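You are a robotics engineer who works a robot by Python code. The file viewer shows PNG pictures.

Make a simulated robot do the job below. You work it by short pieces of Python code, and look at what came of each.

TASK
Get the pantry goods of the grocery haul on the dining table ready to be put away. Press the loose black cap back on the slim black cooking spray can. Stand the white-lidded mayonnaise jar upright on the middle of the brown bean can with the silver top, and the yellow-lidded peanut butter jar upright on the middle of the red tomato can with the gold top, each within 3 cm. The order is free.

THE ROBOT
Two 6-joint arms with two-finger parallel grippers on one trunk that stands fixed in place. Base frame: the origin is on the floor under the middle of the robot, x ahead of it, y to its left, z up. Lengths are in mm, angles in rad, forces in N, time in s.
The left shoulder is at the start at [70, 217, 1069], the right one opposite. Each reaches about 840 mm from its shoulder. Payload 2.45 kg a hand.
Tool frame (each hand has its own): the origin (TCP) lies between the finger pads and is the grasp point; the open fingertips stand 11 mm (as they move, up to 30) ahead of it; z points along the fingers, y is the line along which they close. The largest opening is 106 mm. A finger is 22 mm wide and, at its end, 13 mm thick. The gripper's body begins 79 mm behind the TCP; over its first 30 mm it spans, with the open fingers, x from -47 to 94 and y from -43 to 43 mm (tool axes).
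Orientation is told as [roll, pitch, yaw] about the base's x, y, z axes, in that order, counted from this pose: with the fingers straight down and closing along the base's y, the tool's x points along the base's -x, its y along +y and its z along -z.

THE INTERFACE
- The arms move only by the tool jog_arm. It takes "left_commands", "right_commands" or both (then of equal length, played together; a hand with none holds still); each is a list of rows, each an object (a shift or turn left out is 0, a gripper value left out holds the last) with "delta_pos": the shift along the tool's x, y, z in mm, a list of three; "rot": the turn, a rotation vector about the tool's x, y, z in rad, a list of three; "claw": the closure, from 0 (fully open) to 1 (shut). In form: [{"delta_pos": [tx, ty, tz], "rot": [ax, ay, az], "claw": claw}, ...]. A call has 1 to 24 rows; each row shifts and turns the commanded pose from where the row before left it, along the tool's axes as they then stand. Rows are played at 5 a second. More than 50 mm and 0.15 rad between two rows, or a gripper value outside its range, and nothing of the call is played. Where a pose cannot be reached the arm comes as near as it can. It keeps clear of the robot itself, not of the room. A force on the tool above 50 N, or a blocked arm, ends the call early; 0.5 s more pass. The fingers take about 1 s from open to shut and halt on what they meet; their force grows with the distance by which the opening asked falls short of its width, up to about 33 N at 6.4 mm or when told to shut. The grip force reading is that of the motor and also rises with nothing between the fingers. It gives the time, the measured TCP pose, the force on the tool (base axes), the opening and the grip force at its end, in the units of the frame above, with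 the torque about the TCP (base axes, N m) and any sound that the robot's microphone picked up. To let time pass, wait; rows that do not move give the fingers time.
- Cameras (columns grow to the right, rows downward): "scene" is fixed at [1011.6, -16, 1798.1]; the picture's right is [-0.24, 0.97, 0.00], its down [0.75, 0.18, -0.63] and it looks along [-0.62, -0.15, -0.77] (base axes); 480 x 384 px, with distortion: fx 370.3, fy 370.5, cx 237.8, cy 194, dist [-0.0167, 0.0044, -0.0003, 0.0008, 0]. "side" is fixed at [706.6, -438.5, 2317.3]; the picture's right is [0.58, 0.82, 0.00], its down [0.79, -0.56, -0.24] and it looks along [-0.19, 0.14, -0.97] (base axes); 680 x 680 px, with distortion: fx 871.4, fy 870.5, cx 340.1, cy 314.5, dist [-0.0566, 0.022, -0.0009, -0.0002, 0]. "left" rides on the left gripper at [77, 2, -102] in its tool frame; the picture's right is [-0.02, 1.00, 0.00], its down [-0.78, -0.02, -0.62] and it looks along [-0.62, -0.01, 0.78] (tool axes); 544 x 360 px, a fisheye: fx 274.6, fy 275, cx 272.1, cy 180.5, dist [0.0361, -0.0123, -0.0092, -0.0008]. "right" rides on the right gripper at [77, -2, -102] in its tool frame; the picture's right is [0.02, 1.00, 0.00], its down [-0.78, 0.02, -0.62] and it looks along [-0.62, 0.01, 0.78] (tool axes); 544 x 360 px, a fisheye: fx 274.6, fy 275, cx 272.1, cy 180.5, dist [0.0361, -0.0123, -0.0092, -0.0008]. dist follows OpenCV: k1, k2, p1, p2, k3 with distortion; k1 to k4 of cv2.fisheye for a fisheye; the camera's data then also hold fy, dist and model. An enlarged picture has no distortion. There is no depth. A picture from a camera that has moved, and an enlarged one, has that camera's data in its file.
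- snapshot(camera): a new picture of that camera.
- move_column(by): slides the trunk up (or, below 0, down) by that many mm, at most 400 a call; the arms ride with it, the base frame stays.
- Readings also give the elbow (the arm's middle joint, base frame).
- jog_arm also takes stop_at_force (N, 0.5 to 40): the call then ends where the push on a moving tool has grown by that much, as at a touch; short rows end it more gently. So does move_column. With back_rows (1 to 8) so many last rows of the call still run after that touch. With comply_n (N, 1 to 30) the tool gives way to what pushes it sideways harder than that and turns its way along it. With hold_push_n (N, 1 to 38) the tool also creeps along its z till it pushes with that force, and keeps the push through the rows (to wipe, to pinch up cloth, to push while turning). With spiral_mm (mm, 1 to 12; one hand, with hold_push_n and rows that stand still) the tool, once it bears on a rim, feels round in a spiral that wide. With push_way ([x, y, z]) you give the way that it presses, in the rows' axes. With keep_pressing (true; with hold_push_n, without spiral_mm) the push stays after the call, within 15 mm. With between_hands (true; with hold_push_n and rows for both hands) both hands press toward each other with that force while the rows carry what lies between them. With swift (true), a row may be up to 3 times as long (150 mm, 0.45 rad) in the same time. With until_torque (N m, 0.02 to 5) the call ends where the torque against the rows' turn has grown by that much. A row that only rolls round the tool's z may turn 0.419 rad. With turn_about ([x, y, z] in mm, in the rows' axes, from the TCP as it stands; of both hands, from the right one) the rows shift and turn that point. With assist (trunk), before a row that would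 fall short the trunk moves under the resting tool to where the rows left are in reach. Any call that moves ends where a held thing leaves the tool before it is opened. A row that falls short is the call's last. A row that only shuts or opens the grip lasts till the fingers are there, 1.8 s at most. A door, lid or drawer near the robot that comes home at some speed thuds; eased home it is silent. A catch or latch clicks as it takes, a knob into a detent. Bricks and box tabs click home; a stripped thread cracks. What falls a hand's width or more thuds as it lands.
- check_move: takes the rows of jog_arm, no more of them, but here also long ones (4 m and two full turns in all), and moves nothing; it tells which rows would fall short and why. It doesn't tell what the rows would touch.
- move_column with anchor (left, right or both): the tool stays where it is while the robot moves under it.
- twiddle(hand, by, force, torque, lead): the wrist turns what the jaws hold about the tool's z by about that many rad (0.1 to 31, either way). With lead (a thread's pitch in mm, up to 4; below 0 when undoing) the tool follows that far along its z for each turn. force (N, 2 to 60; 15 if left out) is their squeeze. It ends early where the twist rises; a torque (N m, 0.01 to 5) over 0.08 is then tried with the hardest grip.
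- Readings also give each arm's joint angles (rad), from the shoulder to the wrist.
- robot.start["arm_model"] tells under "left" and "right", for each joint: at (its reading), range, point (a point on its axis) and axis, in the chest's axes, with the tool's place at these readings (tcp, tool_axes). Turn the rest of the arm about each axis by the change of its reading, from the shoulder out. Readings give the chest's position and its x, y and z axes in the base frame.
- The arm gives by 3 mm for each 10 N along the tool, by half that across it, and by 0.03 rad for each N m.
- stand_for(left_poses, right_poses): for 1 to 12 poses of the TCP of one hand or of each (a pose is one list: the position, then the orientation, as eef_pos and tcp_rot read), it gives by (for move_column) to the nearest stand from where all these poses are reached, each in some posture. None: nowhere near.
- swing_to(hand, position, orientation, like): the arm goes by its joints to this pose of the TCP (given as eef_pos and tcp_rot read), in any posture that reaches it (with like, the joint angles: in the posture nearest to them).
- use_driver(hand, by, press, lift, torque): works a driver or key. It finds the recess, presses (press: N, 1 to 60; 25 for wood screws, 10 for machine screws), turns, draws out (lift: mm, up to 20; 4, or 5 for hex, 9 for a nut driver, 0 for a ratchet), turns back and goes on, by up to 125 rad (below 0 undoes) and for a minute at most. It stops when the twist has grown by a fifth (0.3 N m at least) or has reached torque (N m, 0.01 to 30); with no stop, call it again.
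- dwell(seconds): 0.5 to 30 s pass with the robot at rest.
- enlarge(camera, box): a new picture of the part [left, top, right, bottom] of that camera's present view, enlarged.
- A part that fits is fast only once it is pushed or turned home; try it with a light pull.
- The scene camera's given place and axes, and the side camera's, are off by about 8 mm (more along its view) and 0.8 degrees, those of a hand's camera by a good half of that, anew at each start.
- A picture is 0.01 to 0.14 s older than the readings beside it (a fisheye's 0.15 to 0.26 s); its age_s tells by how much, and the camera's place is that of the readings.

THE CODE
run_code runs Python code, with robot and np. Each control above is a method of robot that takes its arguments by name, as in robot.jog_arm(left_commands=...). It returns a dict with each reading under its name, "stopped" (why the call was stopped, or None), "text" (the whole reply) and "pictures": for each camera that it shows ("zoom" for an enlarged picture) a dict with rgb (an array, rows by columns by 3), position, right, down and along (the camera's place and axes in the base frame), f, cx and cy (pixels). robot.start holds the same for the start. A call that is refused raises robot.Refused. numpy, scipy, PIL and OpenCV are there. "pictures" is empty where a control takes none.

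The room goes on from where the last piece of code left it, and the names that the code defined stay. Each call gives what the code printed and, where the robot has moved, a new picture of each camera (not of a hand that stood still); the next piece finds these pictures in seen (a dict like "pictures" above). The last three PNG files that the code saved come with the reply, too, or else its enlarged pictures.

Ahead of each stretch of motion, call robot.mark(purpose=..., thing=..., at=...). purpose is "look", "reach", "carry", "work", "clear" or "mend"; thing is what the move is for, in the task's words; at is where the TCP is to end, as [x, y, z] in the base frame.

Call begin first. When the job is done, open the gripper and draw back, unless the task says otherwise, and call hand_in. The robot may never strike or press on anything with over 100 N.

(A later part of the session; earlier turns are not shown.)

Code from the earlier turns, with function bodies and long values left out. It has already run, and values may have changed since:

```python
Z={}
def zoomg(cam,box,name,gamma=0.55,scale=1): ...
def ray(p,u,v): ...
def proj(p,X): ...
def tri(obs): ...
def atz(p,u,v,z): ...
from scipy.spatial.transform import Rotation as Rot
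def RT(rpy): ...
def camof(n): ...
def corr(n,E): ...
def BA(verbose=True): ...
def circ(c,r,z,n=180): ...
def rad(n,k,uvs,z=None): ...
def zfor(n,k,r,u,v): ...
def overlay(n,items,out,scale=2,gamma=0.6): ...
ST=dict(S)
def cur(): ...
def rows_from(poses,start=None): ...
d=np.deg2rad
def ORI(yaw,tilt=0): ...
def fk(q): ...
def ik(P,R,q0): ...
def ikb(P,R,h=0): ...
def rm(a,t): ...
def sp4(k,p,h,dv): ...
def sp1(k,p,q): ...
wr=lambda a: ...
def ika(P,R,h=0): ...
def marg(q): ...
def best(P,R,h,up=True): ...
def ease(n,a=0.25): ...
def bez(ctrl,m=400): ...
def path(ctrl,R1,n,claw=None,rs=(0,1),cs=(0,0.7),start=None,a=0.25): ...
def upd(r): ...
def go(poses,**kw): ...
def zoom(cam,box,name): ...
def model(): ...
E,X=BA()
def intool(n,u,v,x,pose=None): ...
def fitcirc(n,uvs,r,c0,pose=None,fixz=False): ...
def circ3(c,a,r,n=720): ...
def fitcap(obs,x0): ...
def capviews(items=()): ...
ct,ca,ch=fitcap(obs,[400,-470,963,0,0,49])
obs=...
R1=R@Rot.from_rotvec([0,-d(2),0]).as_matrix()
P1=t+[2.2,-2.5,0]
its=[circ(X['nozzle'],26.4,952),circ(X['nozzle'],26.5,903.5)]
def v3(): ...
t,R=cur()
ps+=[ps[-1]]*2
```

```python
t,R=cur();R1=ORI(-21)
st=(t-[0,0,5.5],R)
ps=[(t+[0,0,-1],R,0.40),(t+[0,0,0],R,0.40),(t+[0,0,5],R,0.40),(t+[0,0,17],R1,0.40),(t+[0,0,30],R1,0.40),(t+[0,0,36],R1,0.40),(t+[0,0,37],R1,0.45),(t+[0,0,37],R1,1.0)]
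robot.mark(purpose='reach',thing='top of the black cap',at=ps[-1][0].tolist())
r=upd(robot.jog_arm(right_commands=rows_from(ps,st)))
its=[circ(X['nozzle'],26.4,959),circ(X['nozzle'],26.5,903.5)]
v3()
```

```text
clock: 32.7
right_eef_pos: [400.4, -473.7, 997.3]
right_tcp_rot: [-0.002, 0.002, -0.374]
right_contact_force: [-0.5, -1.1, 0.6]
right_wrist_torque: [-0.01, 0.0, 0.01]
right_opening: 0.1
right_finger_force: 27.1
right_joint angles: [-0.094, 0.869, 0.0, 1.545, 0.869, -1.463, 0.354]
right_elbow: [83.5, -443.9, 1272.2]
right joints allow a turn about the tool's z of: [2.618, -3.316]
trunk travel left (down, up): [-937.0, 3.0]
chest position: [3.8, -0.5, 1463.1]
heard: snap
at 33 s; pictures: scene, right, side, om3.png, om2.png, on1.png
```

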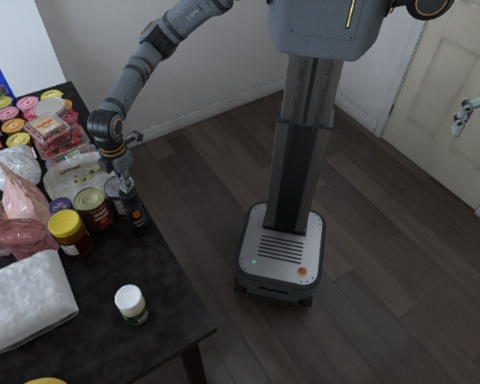

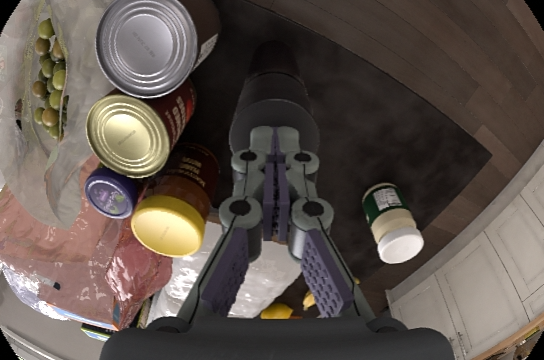

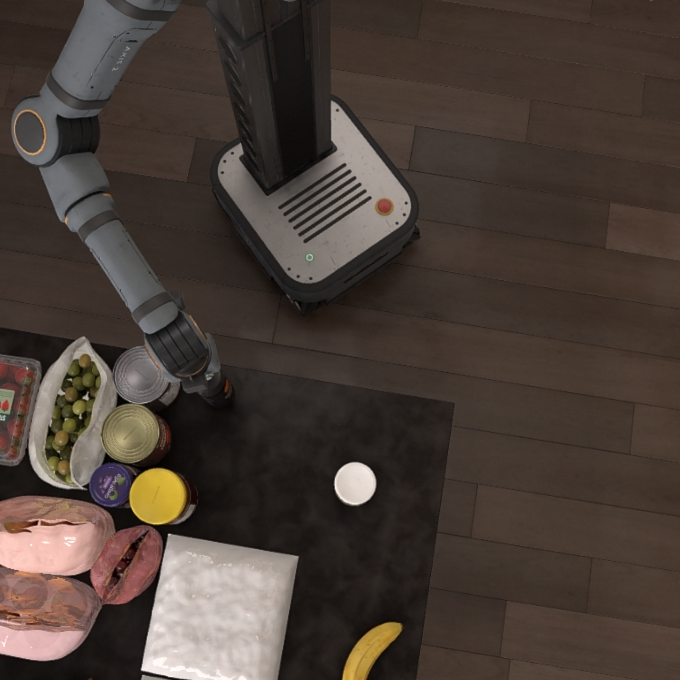

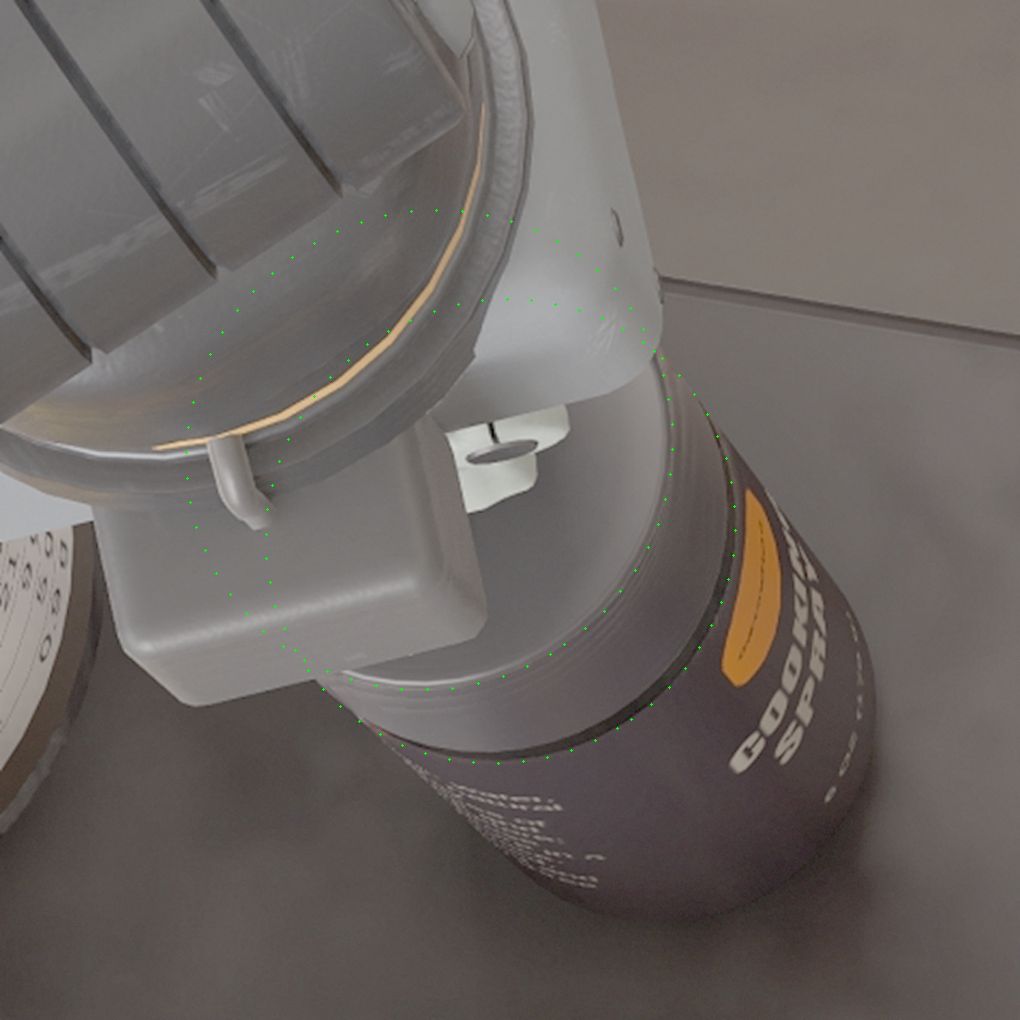

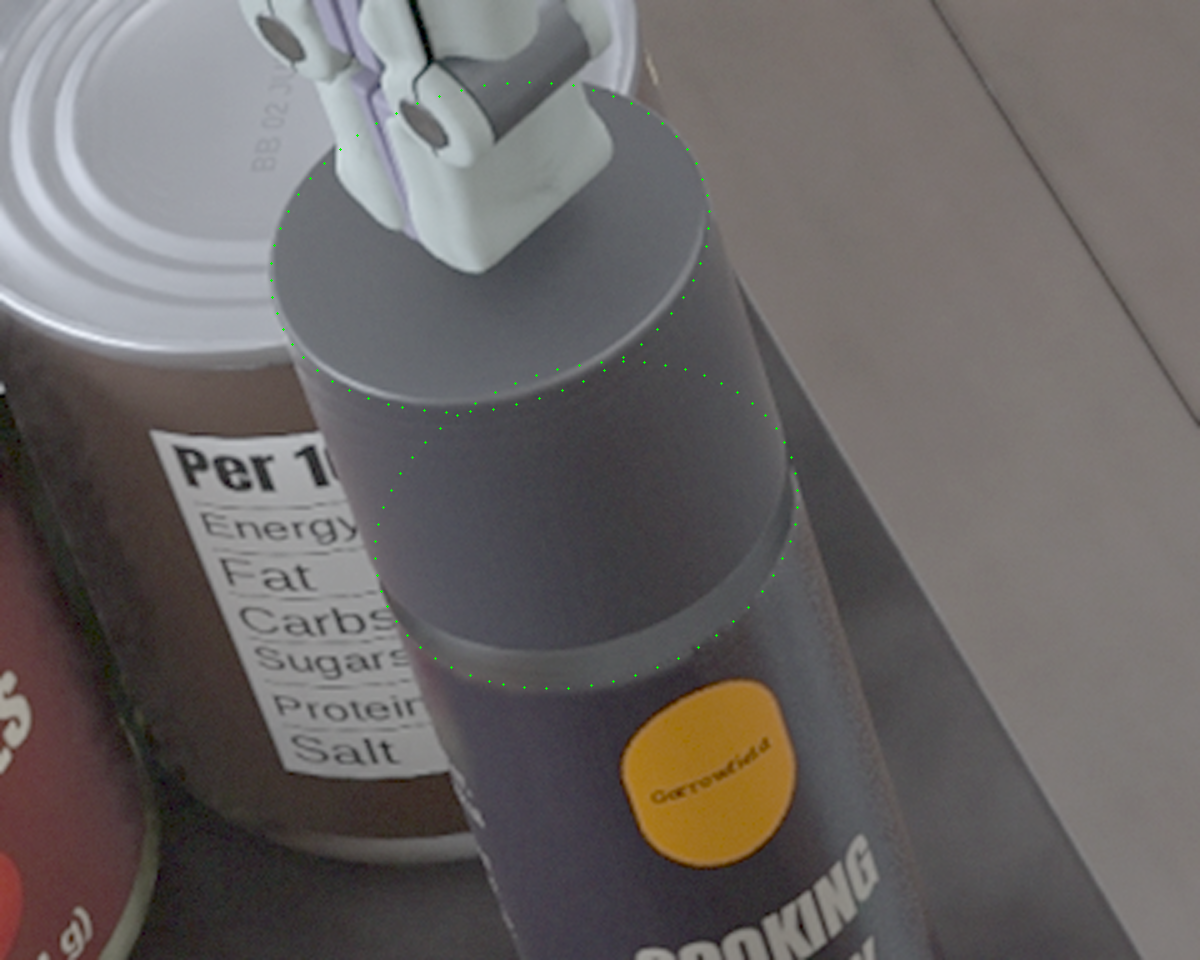

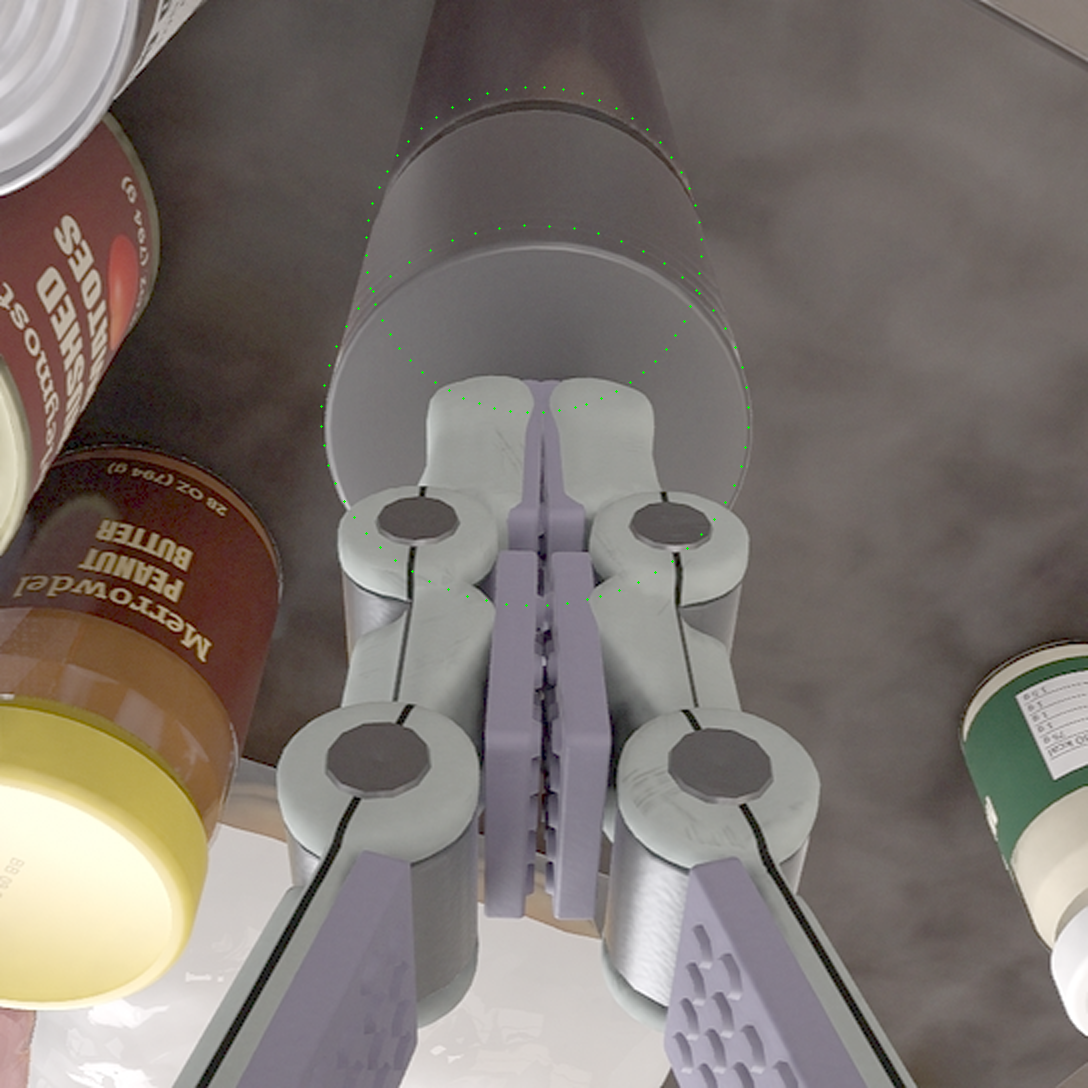

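```python
Z['pre']=Z['m2']
t,R=cur()
ps=[(t+[1.3,0.4,-z],R) for z in [3,6]+list(np.arange(8,32.1,2))]
robot.mark(purpose='work',thing='black cap onto the cooking spray can',at=[401.7,-473.3,985])
r=go(ps,stop_at_force=28)
v3()
```

```text
clock: 35.4
right_eef_pos: [405.7, -473.3, 990.4]
right_tcp_rot: [-0.002, 0.004, -0.373]
right_contact_force: [-0.4, -0.3, 7.8]
right_wrist_torque: [0.01, 0.06, 0.01]
right_opening: 0.1
right_finger_force: 27.3
right_joint angles: [-0.063, 0.831, 0.0, 1.511, 0.834, -1.473, 0.33]
right_elbow: [86.4, -437.3, 1260.7]
right joints allow a turn about the tool's z of: [2.618, -3.316]
trunk travel left (down, up): [-937.0, 3.0]
chest position: [4.2, -0.7, 1462.8]
stopped in row 11 (right hand): the force on the tool changed by as much as was asked; the commanded pose now lies on the row's line, as far along as the tool got
at 35 s; pictures: scene, right, side, om3.png, om2.png, on1.png
```

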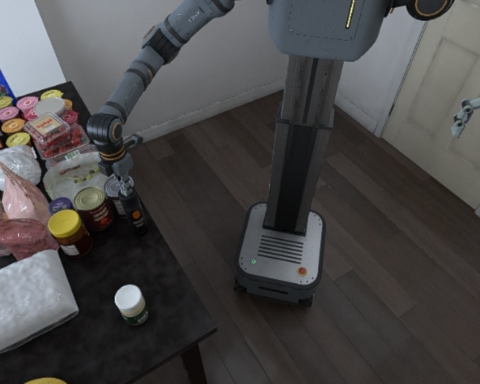

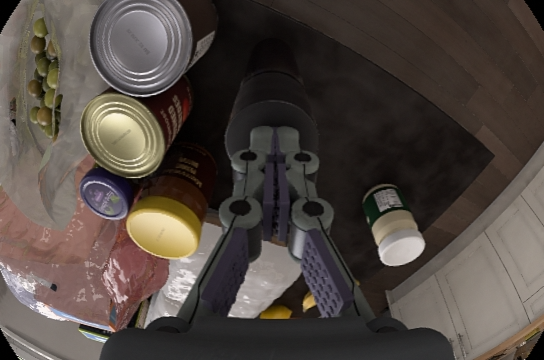

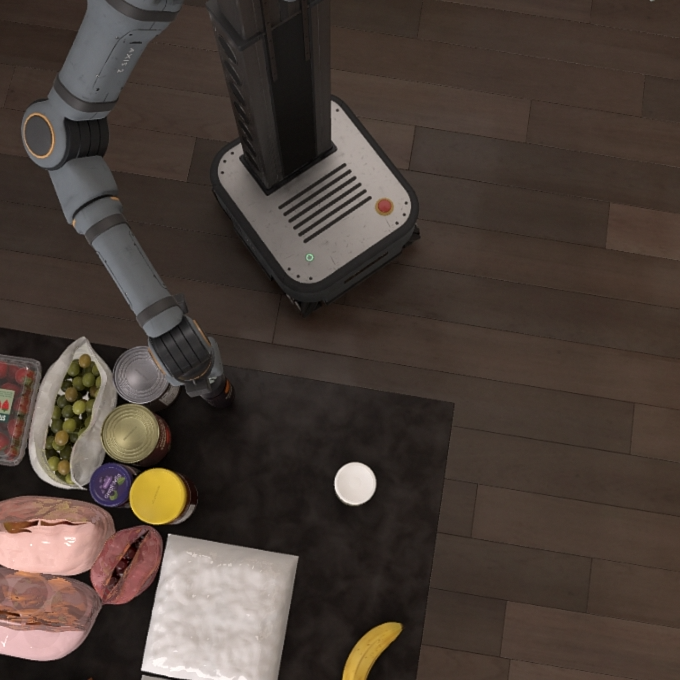

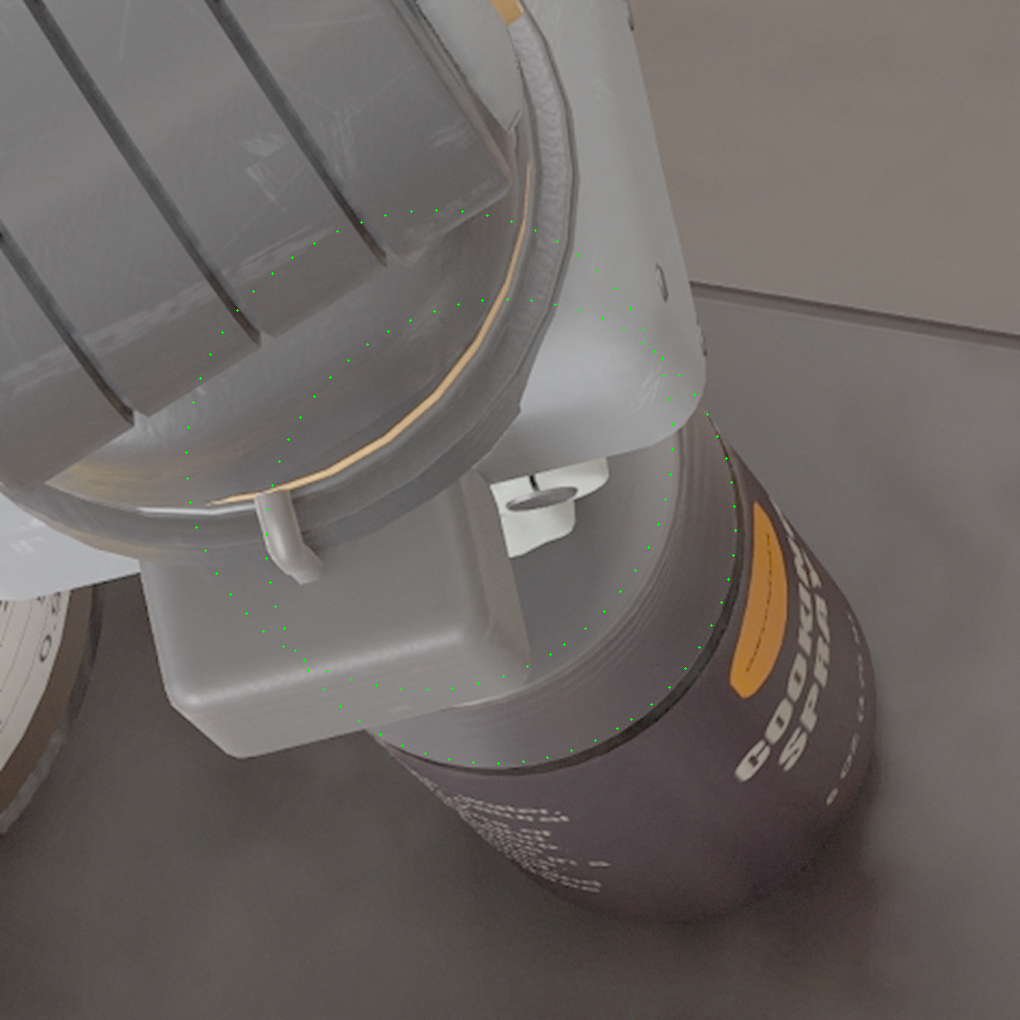

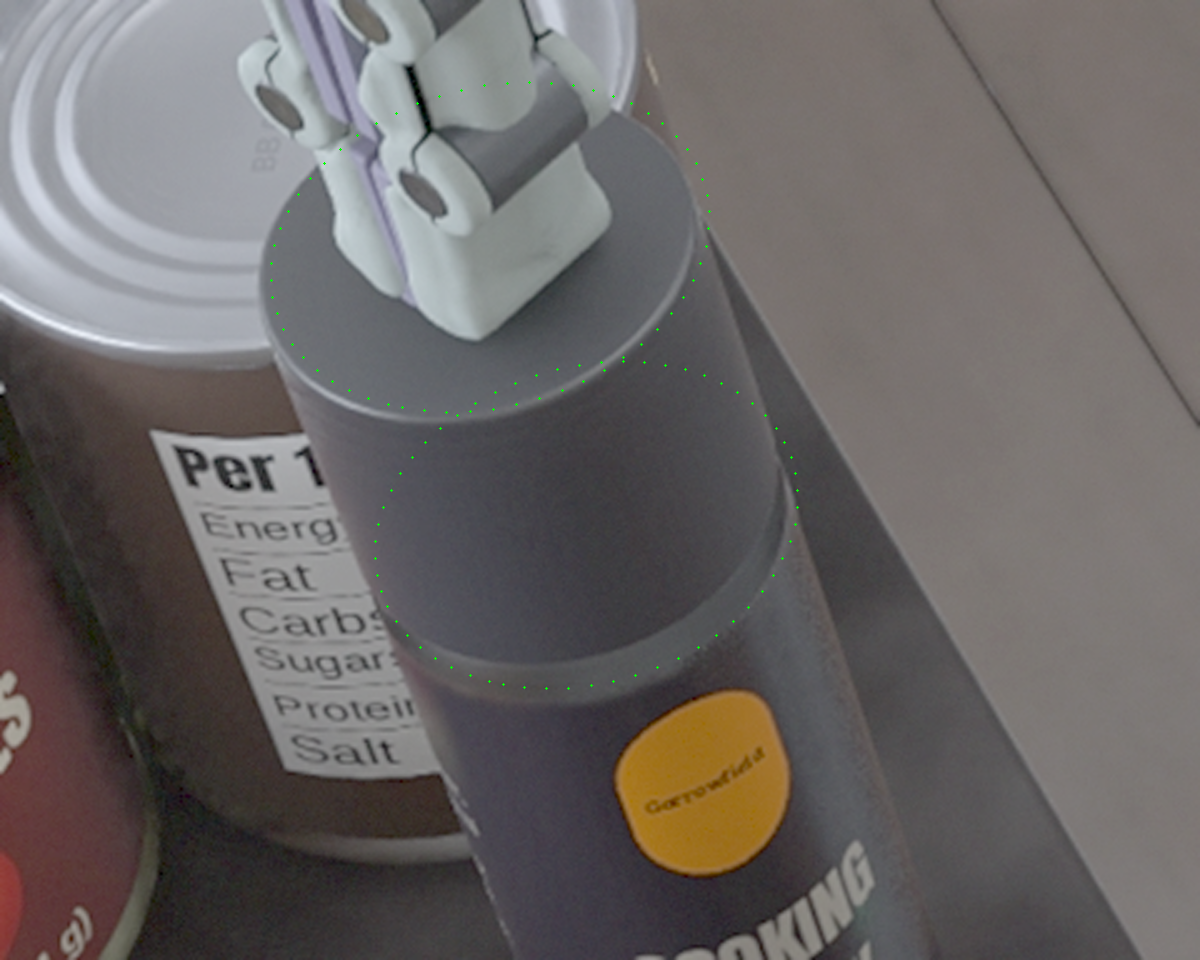

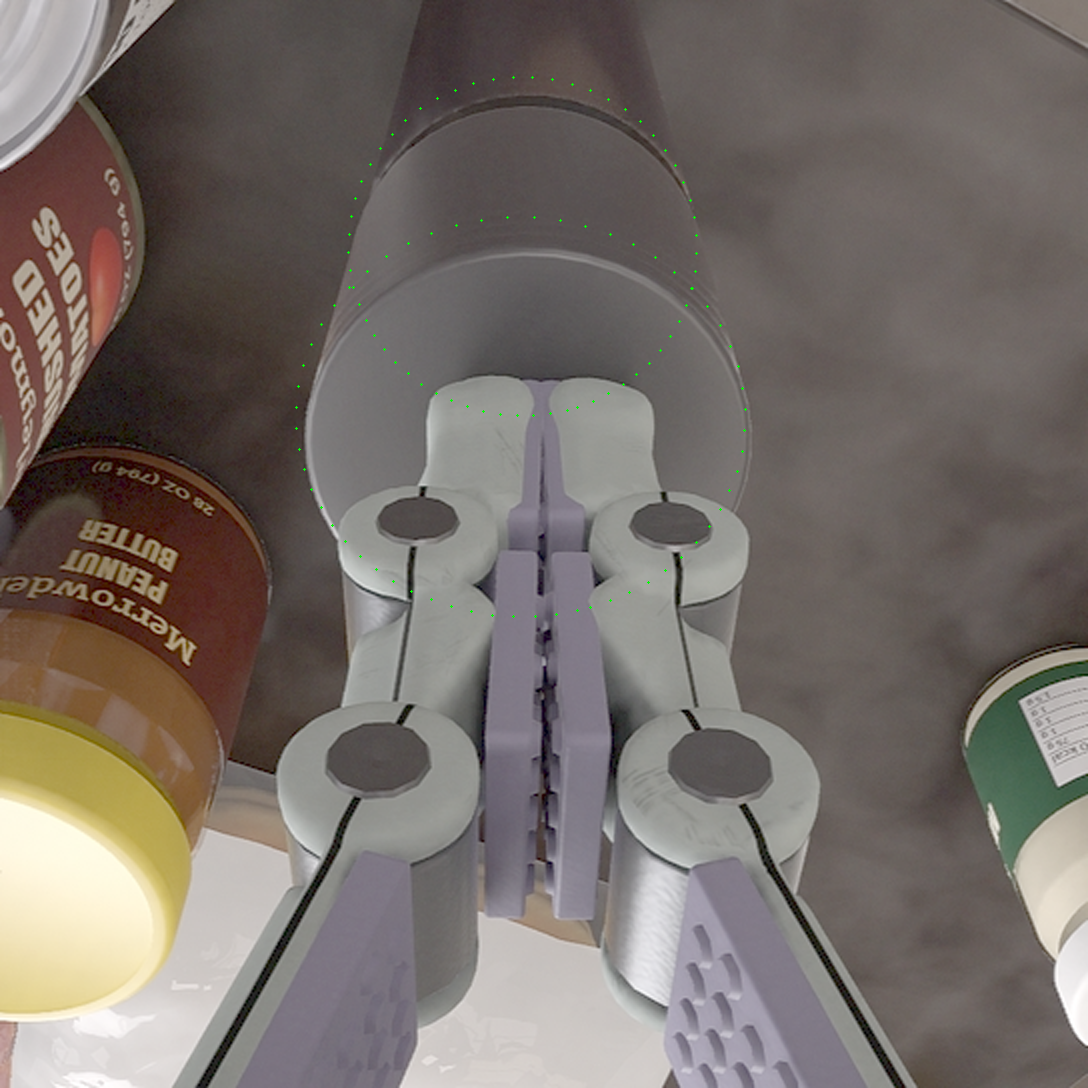

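```python
R1=ORI(-21);t=np.array([402,-473.2,988.]);st=(t,R1)
ps=[(t+[0,0,4],R1,1.0),(t+[0,0,10],R1,1.0),(t+[0,0,12],R1,0.38),(t+[0,0,12.5],R1,0.38),(t+[0,0,12.5],R1,0.38),(t+[0,0,11],R1,0.38),(t+[0,0,4],R1,0.38),(t+[0,0,-8],R1,0.38),(t+[0,0,-17],R1,0.38),(t+[0,0,-20],R1,0.38)]
robot.mark(purpose='reach',thing='black cap',at=ps[-1][0].tolist())
r=upd(robot.jog_arm(right_commands=rows_from(ps,st)))
v3()
```

```text
clock: 38.0
right_eef_pos: [403.4, -474.1, 966.9]
right_tcp_rot: [-0.004, 0.002, -0.374]
right_contact_force: [-0.1, -0.4, -0.5]
right_wrist_torque: [0.03, 0.02, -0.02]
right_opening: 65.3
right_finger_force: 0.1
right_joint angles: [-0.054, 0.778, 0.0, 1.454, 0.784, -1.436, 0.291]
right_elbow: [87.8, -426.3, 1251.1]
right joints allow a turn about the tool's z of: [2.618, -3.142]
trunk travel left (down, up): [-937.0, 3.0]
chest position: [3.8, -0.6, 1463.1]
at 38 s; pictures: scene, right, side, om3.png, om2.png, on1.png
```

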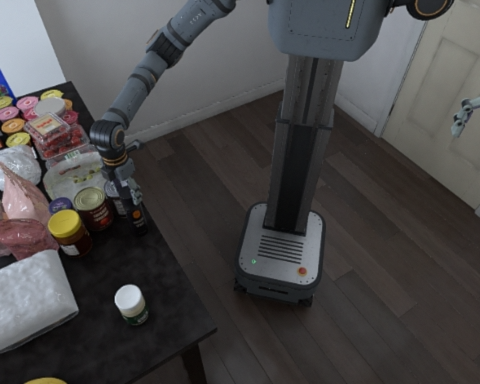

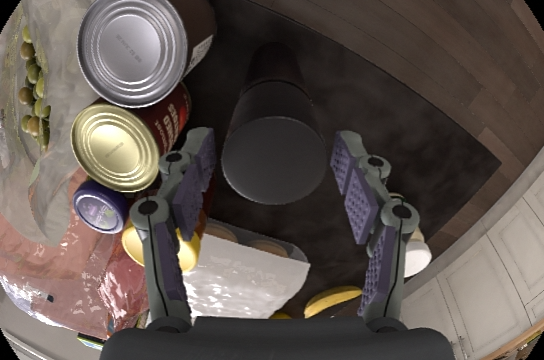

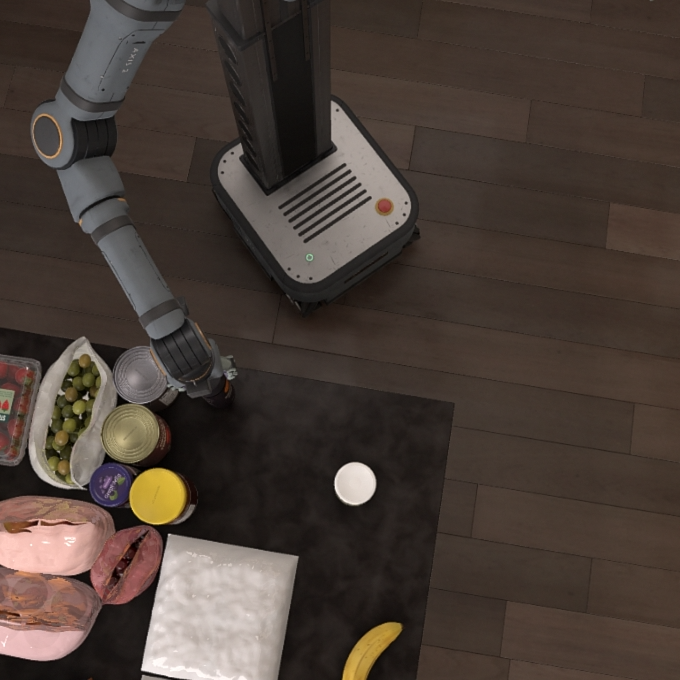

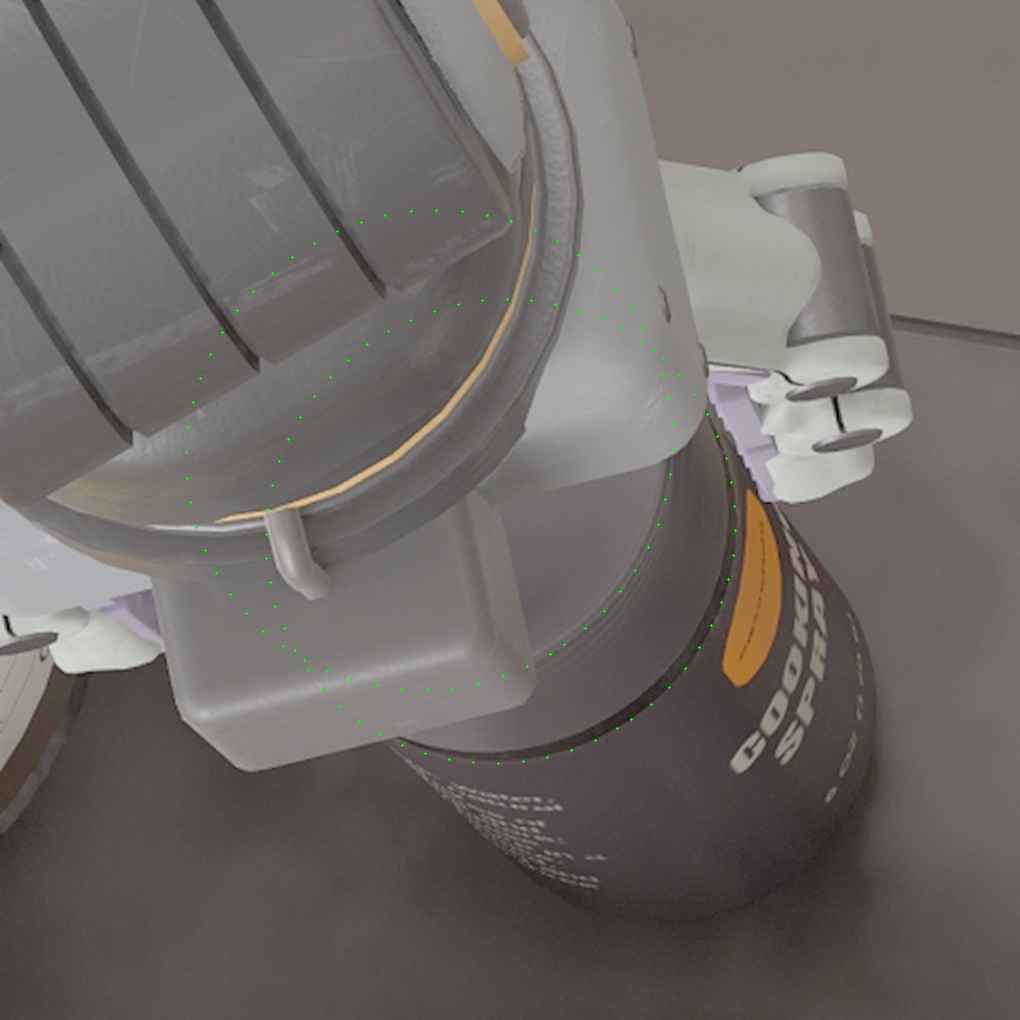

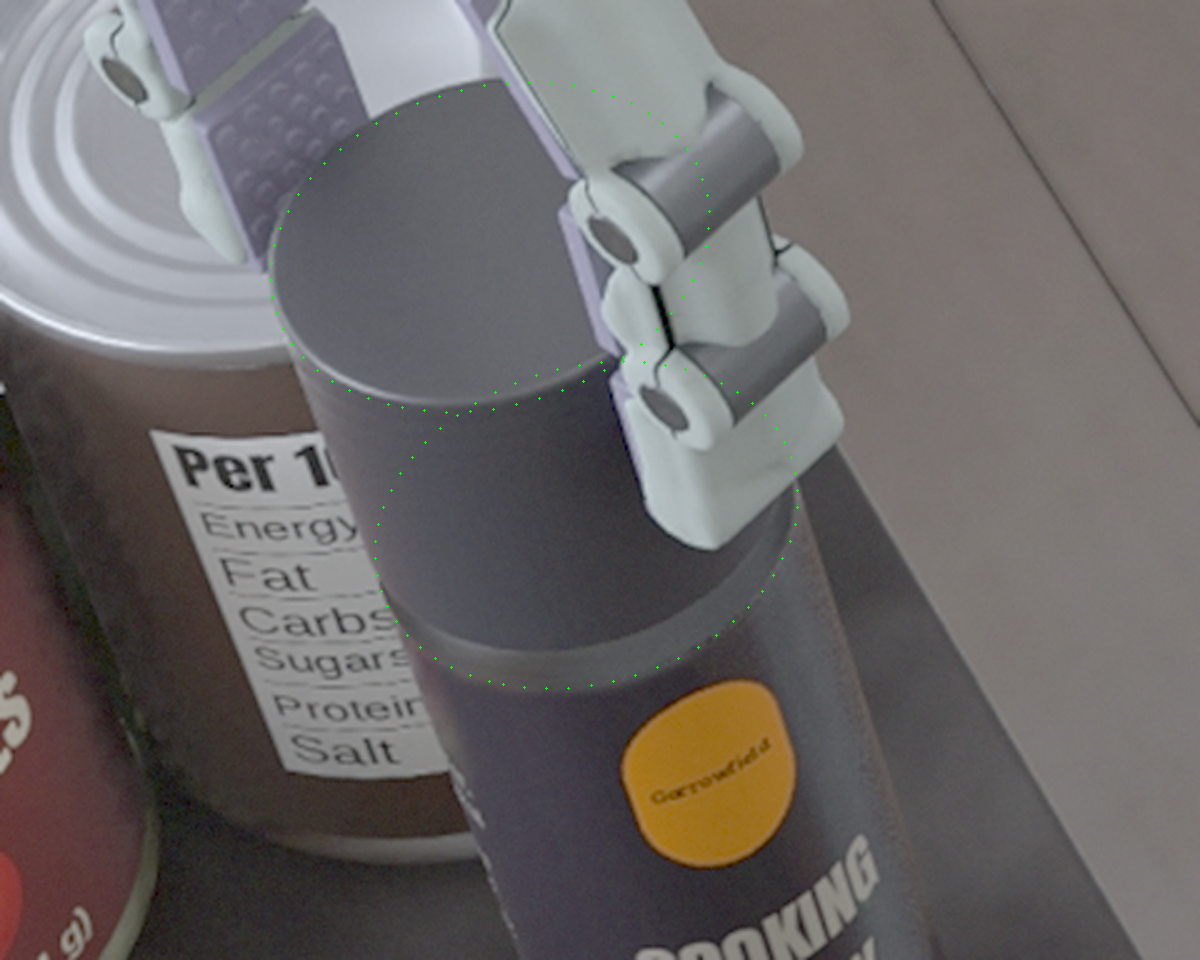

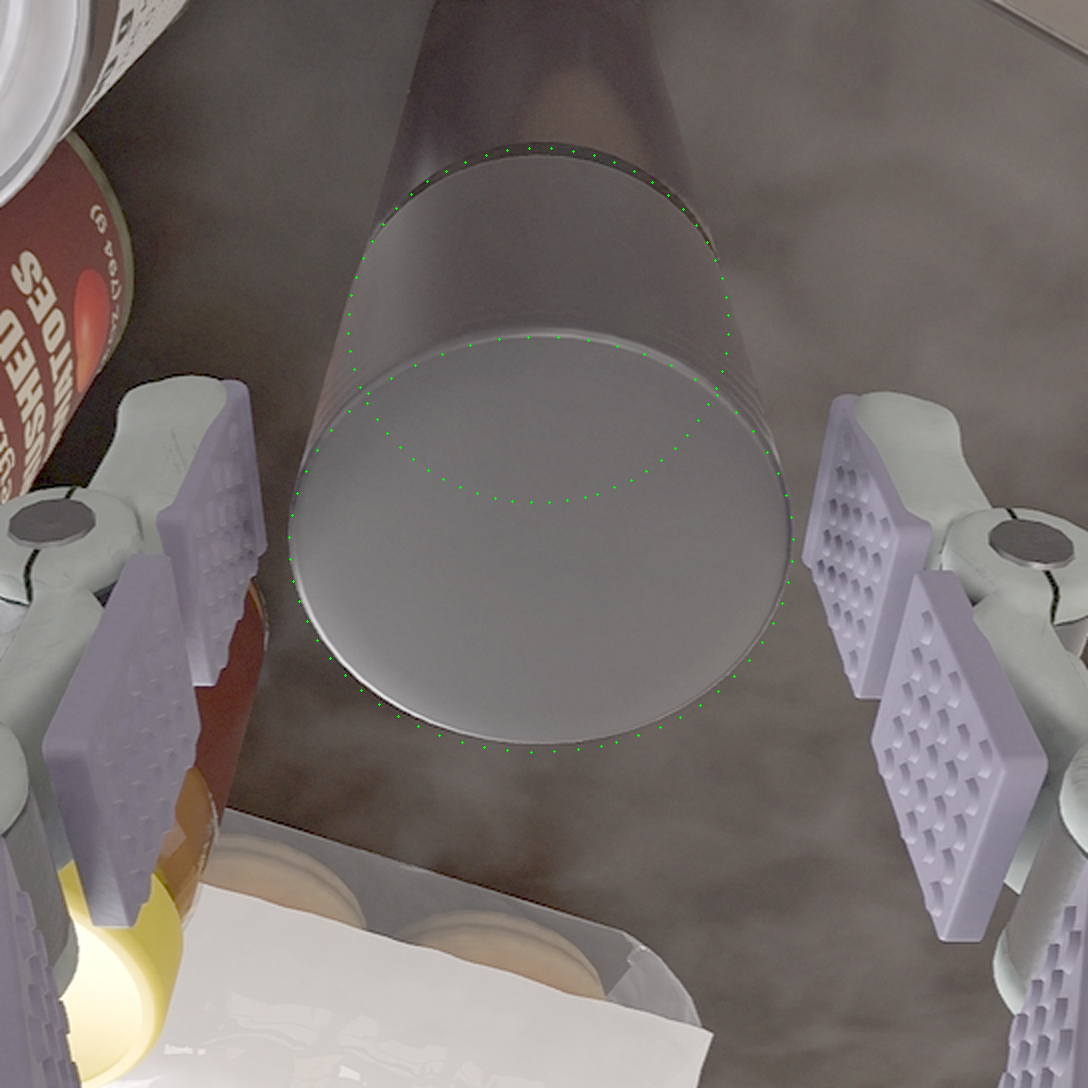

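```python
robot.mark(purpose='work',thing='black cap (light pull to check)',at=[402,-473.5,973])
r=upd(robot.jog_arm(right_commands=[{'delta_pos':[1.5,0,0],'claw':0.44},{'claw':0.525},{'delta_pos':[0,0,-2]},{'delta_pos':[0,0,-2.5]},{'delta_pos':[0,0,-2]},{},{},{}]))
v3()
```

```text
clock: 39.9
right_eef_pos: [400.8, -472.5, 974.5]
right_tcp_rot: [-0.004, 0.002, -0.374]
right_contact_force: [-0.2, 0.0, -1.5]
right_mean force: [-0.28, 0.18, -2.61]
right_wrist_torque: [-0.01, -0.03, 0.01]
right_opening: 53.2
right_finger_force: 9.6
right_joint angles: [-0.068, 0.801, 0.0, 1.482, 0.805, -1.445, 0.309]
right_elbow: [87.3, -432.7, 1254.7]
right joints allow a turn about the tool's z of: [2.618, -3.316]
trunk travel left (down, up): [-937.0, 3.0]
chest position: [4.3, -0.9, 1463.1]
at 40 s; pictures: scene, right, side, om3.png, om2.png, on1.png
```

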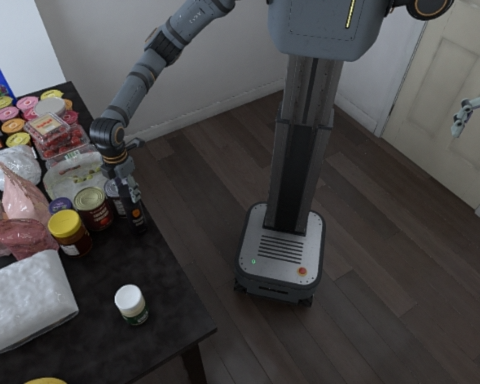

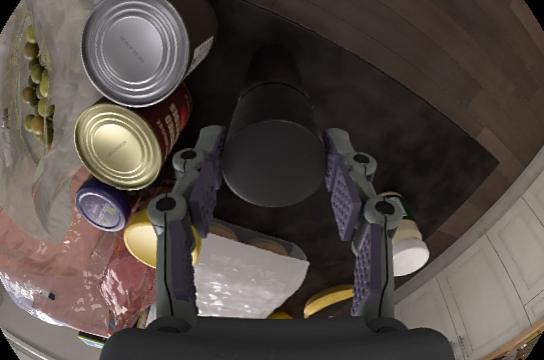

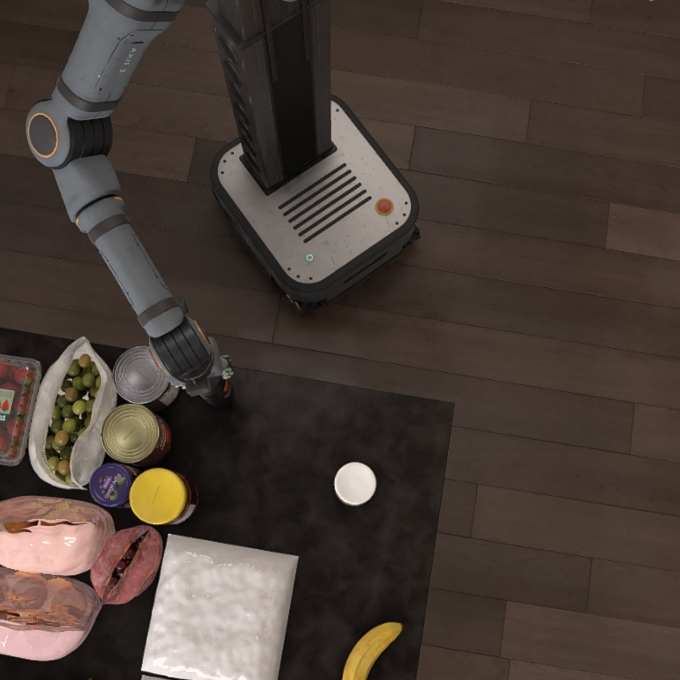

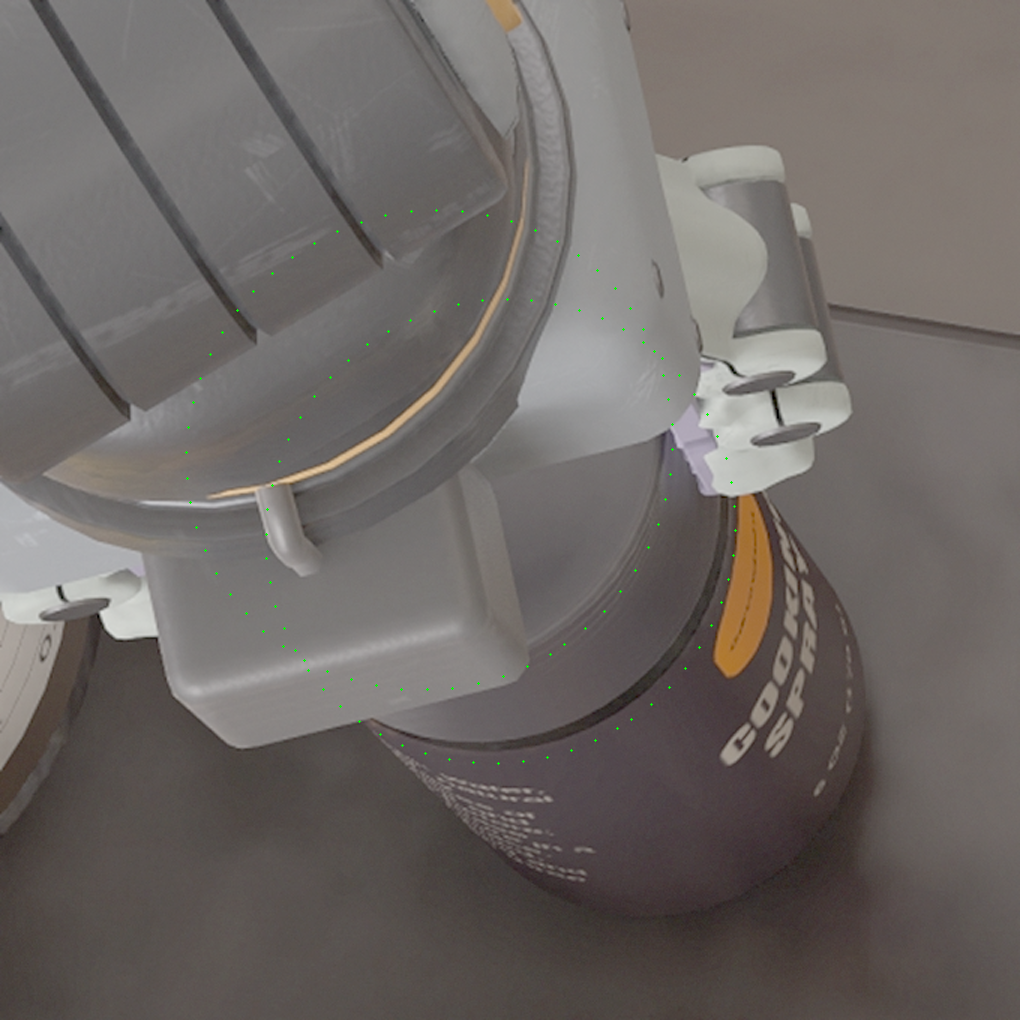

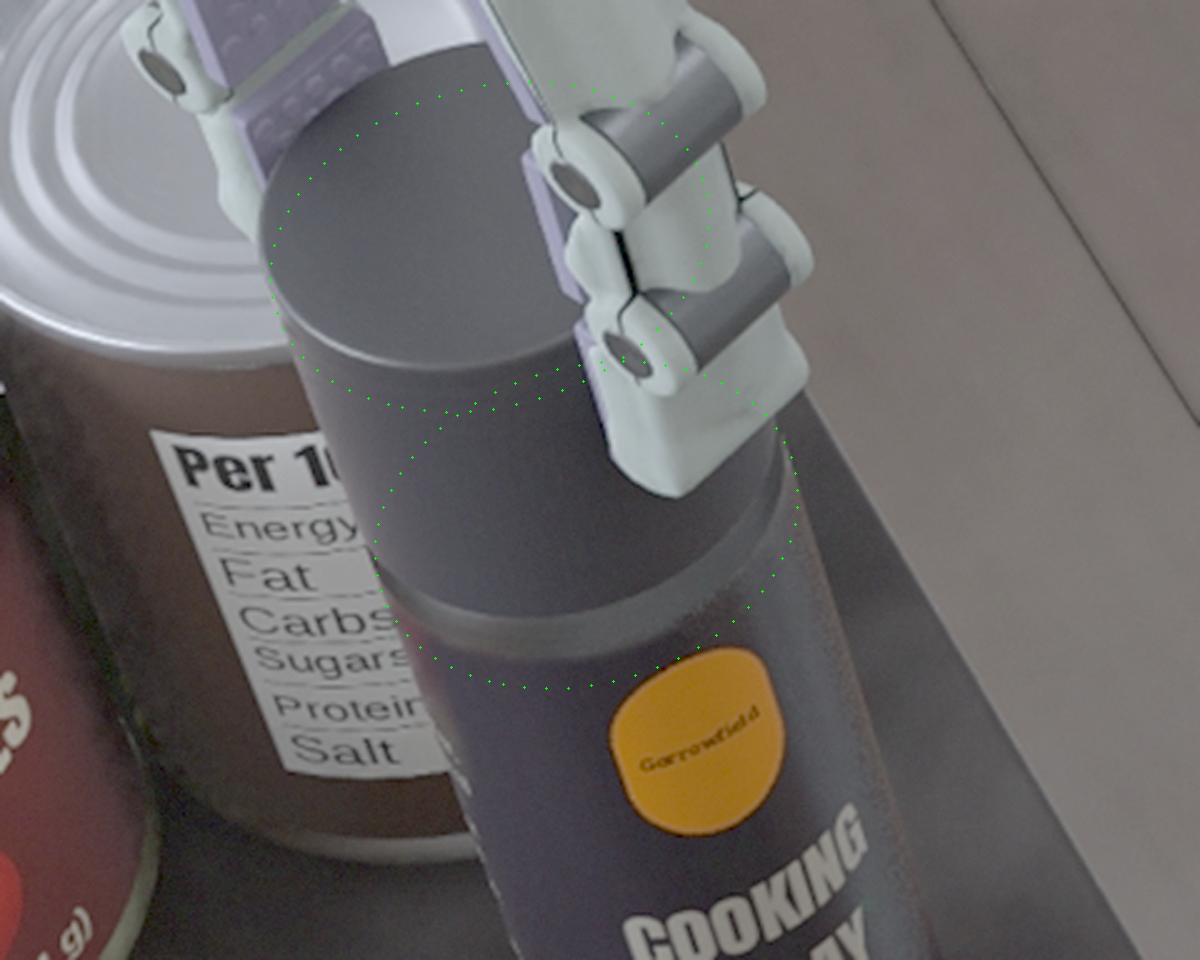

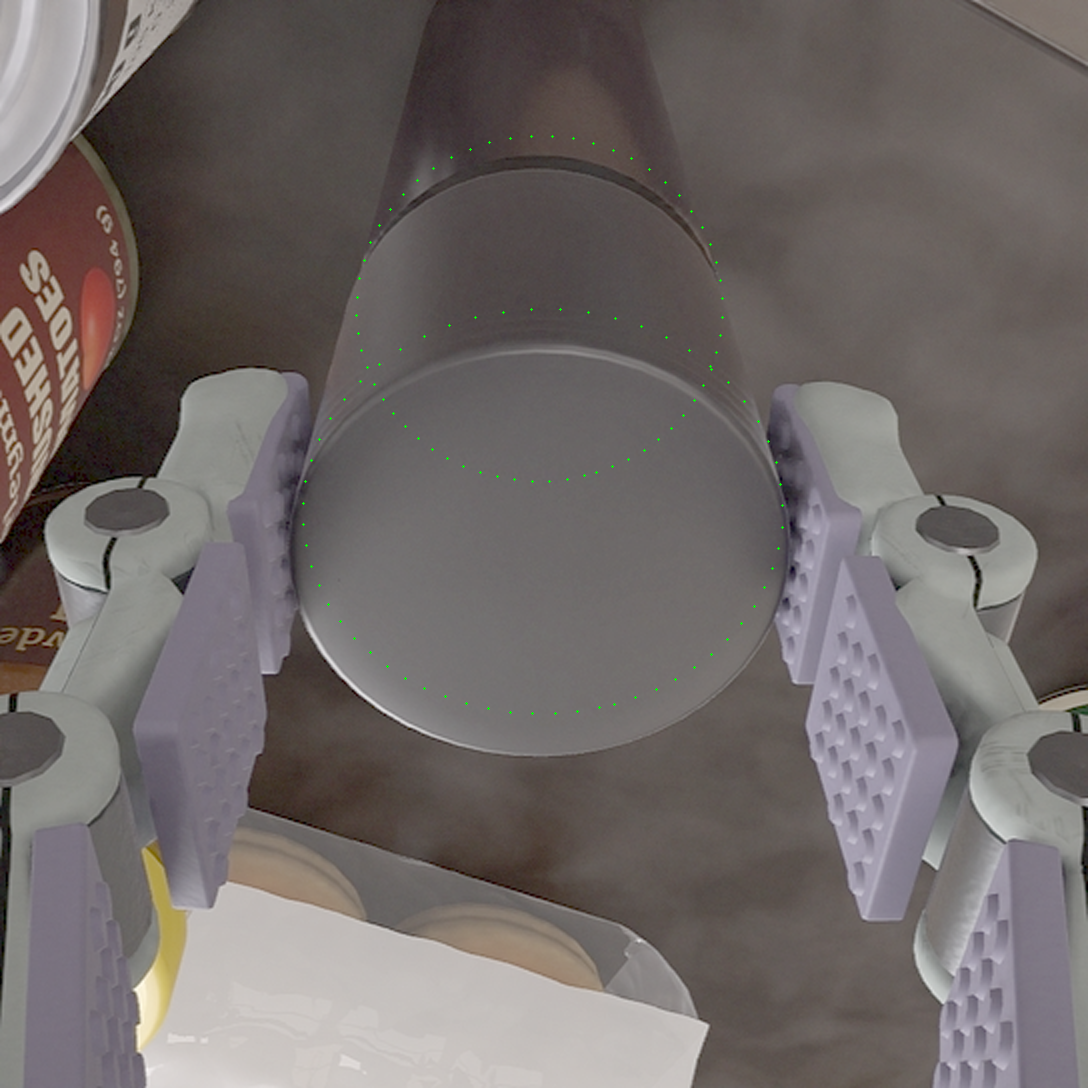

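```python
for tl in (20,25,30):
    for nm,P,g,h,ys in (('mayo',(674.5,-373.3,868.5),19,266,(-20,-40,-55)),('bean',(319.4,-560.7,1000),19,396,(-70,-90,-110)),('pb',(506.7,-645,889),13,266,(10,0,-10,-75,-90,-110)),('tom',(391.5,-629,1020),13,396,(-40,-60,-75,-90))):
        o=f't{tl} {nm}:'
        for y in ys:
            R=ORI(y,tl);m,q=best(np.array(P)-g*R[:,2],R,h,False);o+=f'  {y}:{m:.2f}'
        print(o)
```

```text
t20 mayo:  -20:0.64  -40:0.59  -55:0.46
t20 bean:  -70:-9.00  -90:-9.00  -110:0.12
t20 pb:  10:0.48  0:0.46  -10:0.45  -75:0.61  -90:0.65  -110:-9.00
t20 tom:  -40:-9.00  -60:0.05  -75:0.18  -90:0.29
t25 mayo:  -20:0.64  -40:0.57  -55:0.53
t25 bean:  -70:-9.00  -90:-0.04  -110:0.25
t25 pb:  10:0.44  0:0.42  -10:0.41  -75:0.61  -90:0.67  -110:-9.00
t25 tom:  -40:-9.00  -60:0.00  -75:0.18  -90:0.32
t30 mayo:  -20:0.64  -40:0.56  -55:0.51
t30 bean:  -70:-9.00  -90:0.13  -110:0.36
t30 pb:  10:0.41  0:0.39  -10:0.38  -75:0.63  -90:0.70  -110:-9.00
t30 tom:  -40:-9.00  -60:-0.02  -75:0.21  -90:0.36
at 40 s; pictures: none, as the robot has not moved
```

```python
robot.mark(purpose='clear',thing='capped cooking spray can',at=[402,-473.5,966])
r=upd(robot.jog_arm(right_commands=[{'delta_pos':[0,0,2.5]},{'delta_pos':[0,0,2.5]},{'delta_pos':[0,0,1.5]},{'delta_pos':[0,0,1]},{},{'claw':0.33}]))
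Rm=ORI(-35,30);Pm=np.array([674.5,-373.3,868.5])-19*Rm[:,2];print(Pm)
t,R=cur()
ps=path([t+[0,0,60],t+[0,0,70],t+[120,50,65],Pm+[0,0,130]],Rm,14,claw=(0.33,0.12),rs=(0.15,0.95),cs=(0,0.6),a=0.3)
print(np.array([p[0] for p in ps]).round())
c=robot.check_move(right_commands=rows_from(ps))['text'];print(c)
if 'every row' in c and r['stopped'] is None and ST['right_opening']>65:
    robot.mark(purpose='reach',thing='white-lidded mayonnaise jar',at=Pm.tolist())
    r=go(ps)
    u,v=proj(seen['right'] if False else robot.snapshot(camera='right')['pictures']['right'],X['mayo'])[0];print(u,v)
    zoom('right',[int(u-70),max(0,int(v-80)),int(u+70),max(0,int(v-80))+140],'y1');overlay('y1',model(),'oy1',gamma=0.9)
```

```text
clock: 41.6
right_eef_pos: [402.3, -473.7, 968.5]
right_tcp_rot: [0.002, -0.001, -0.374]
right_contact_force: [-0.5, -0.4, -0.3]
right_mean force: [-0.03, -0.34, -0.21]
right_wrist_torque: [0.01, 0.01, -0.02]
right_opening: 70.5
right_finger_force: 0.0
right_joint angles: [-0.066, 0.789, 0.0, 1.463, 0.796, -1.424, 0.297]
right_elbow: [86.6, -426.9, 1252.7]
right joints allow a turn about the tool's z of: [2.618, -3.142]
trunk travel left (down, up): [-937.0, 3.0]
chest position: [3.9, -0.5, 1463.1]
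[ 666.71805558 -367.85102385  884.95448267]
[[ 402. -474.  973.]
 [ 402. -474.  984.]
 [ 405. -472. 1004.]
 [ 423. -465. 1023.]
 [ 453. -453. 1029.]
 [ 484. -440. 1030.]
 [ 515. -428. 1029.]
 [ 546. -415. 1028.]
 [ 577. -403. 1025.]
 [ 608. -391. 1022.]
 [ 634. -381. 1019.]
 [ 652. -374. 1017.]
 [ 663. -369. 1015.]
 [ 667. -368. 1015.]]
every row is in reach
clock: 45.5
right_eef_pos: [665.4, -367.0, 1011.6]
right_tcp_rot: [-0.001, -0.524, -0.607]
right_contact_force: [0.2, 0.9, -0.2]
right_wrist_torque: [0.01, 0.0, 0.01]
right_opening: 93.3
right_finger_force: 0.0
right_joint angles: [0.571, 0.178, 0.0, 0.984, -0.127, -1.11, 0.576]
right_elbow: [253.6, -268.6, 1233.9]
right joints allow a turn about the tool's z of: [2.443, -3.491]
trunk travel left (down, up): [-937.0, 3.0]
chest position: [4.0, 0.4, 1463.3]
273.4769670874546 15.587041305801534
at 46 s; pictures: scene, right, side, oy1.png
```

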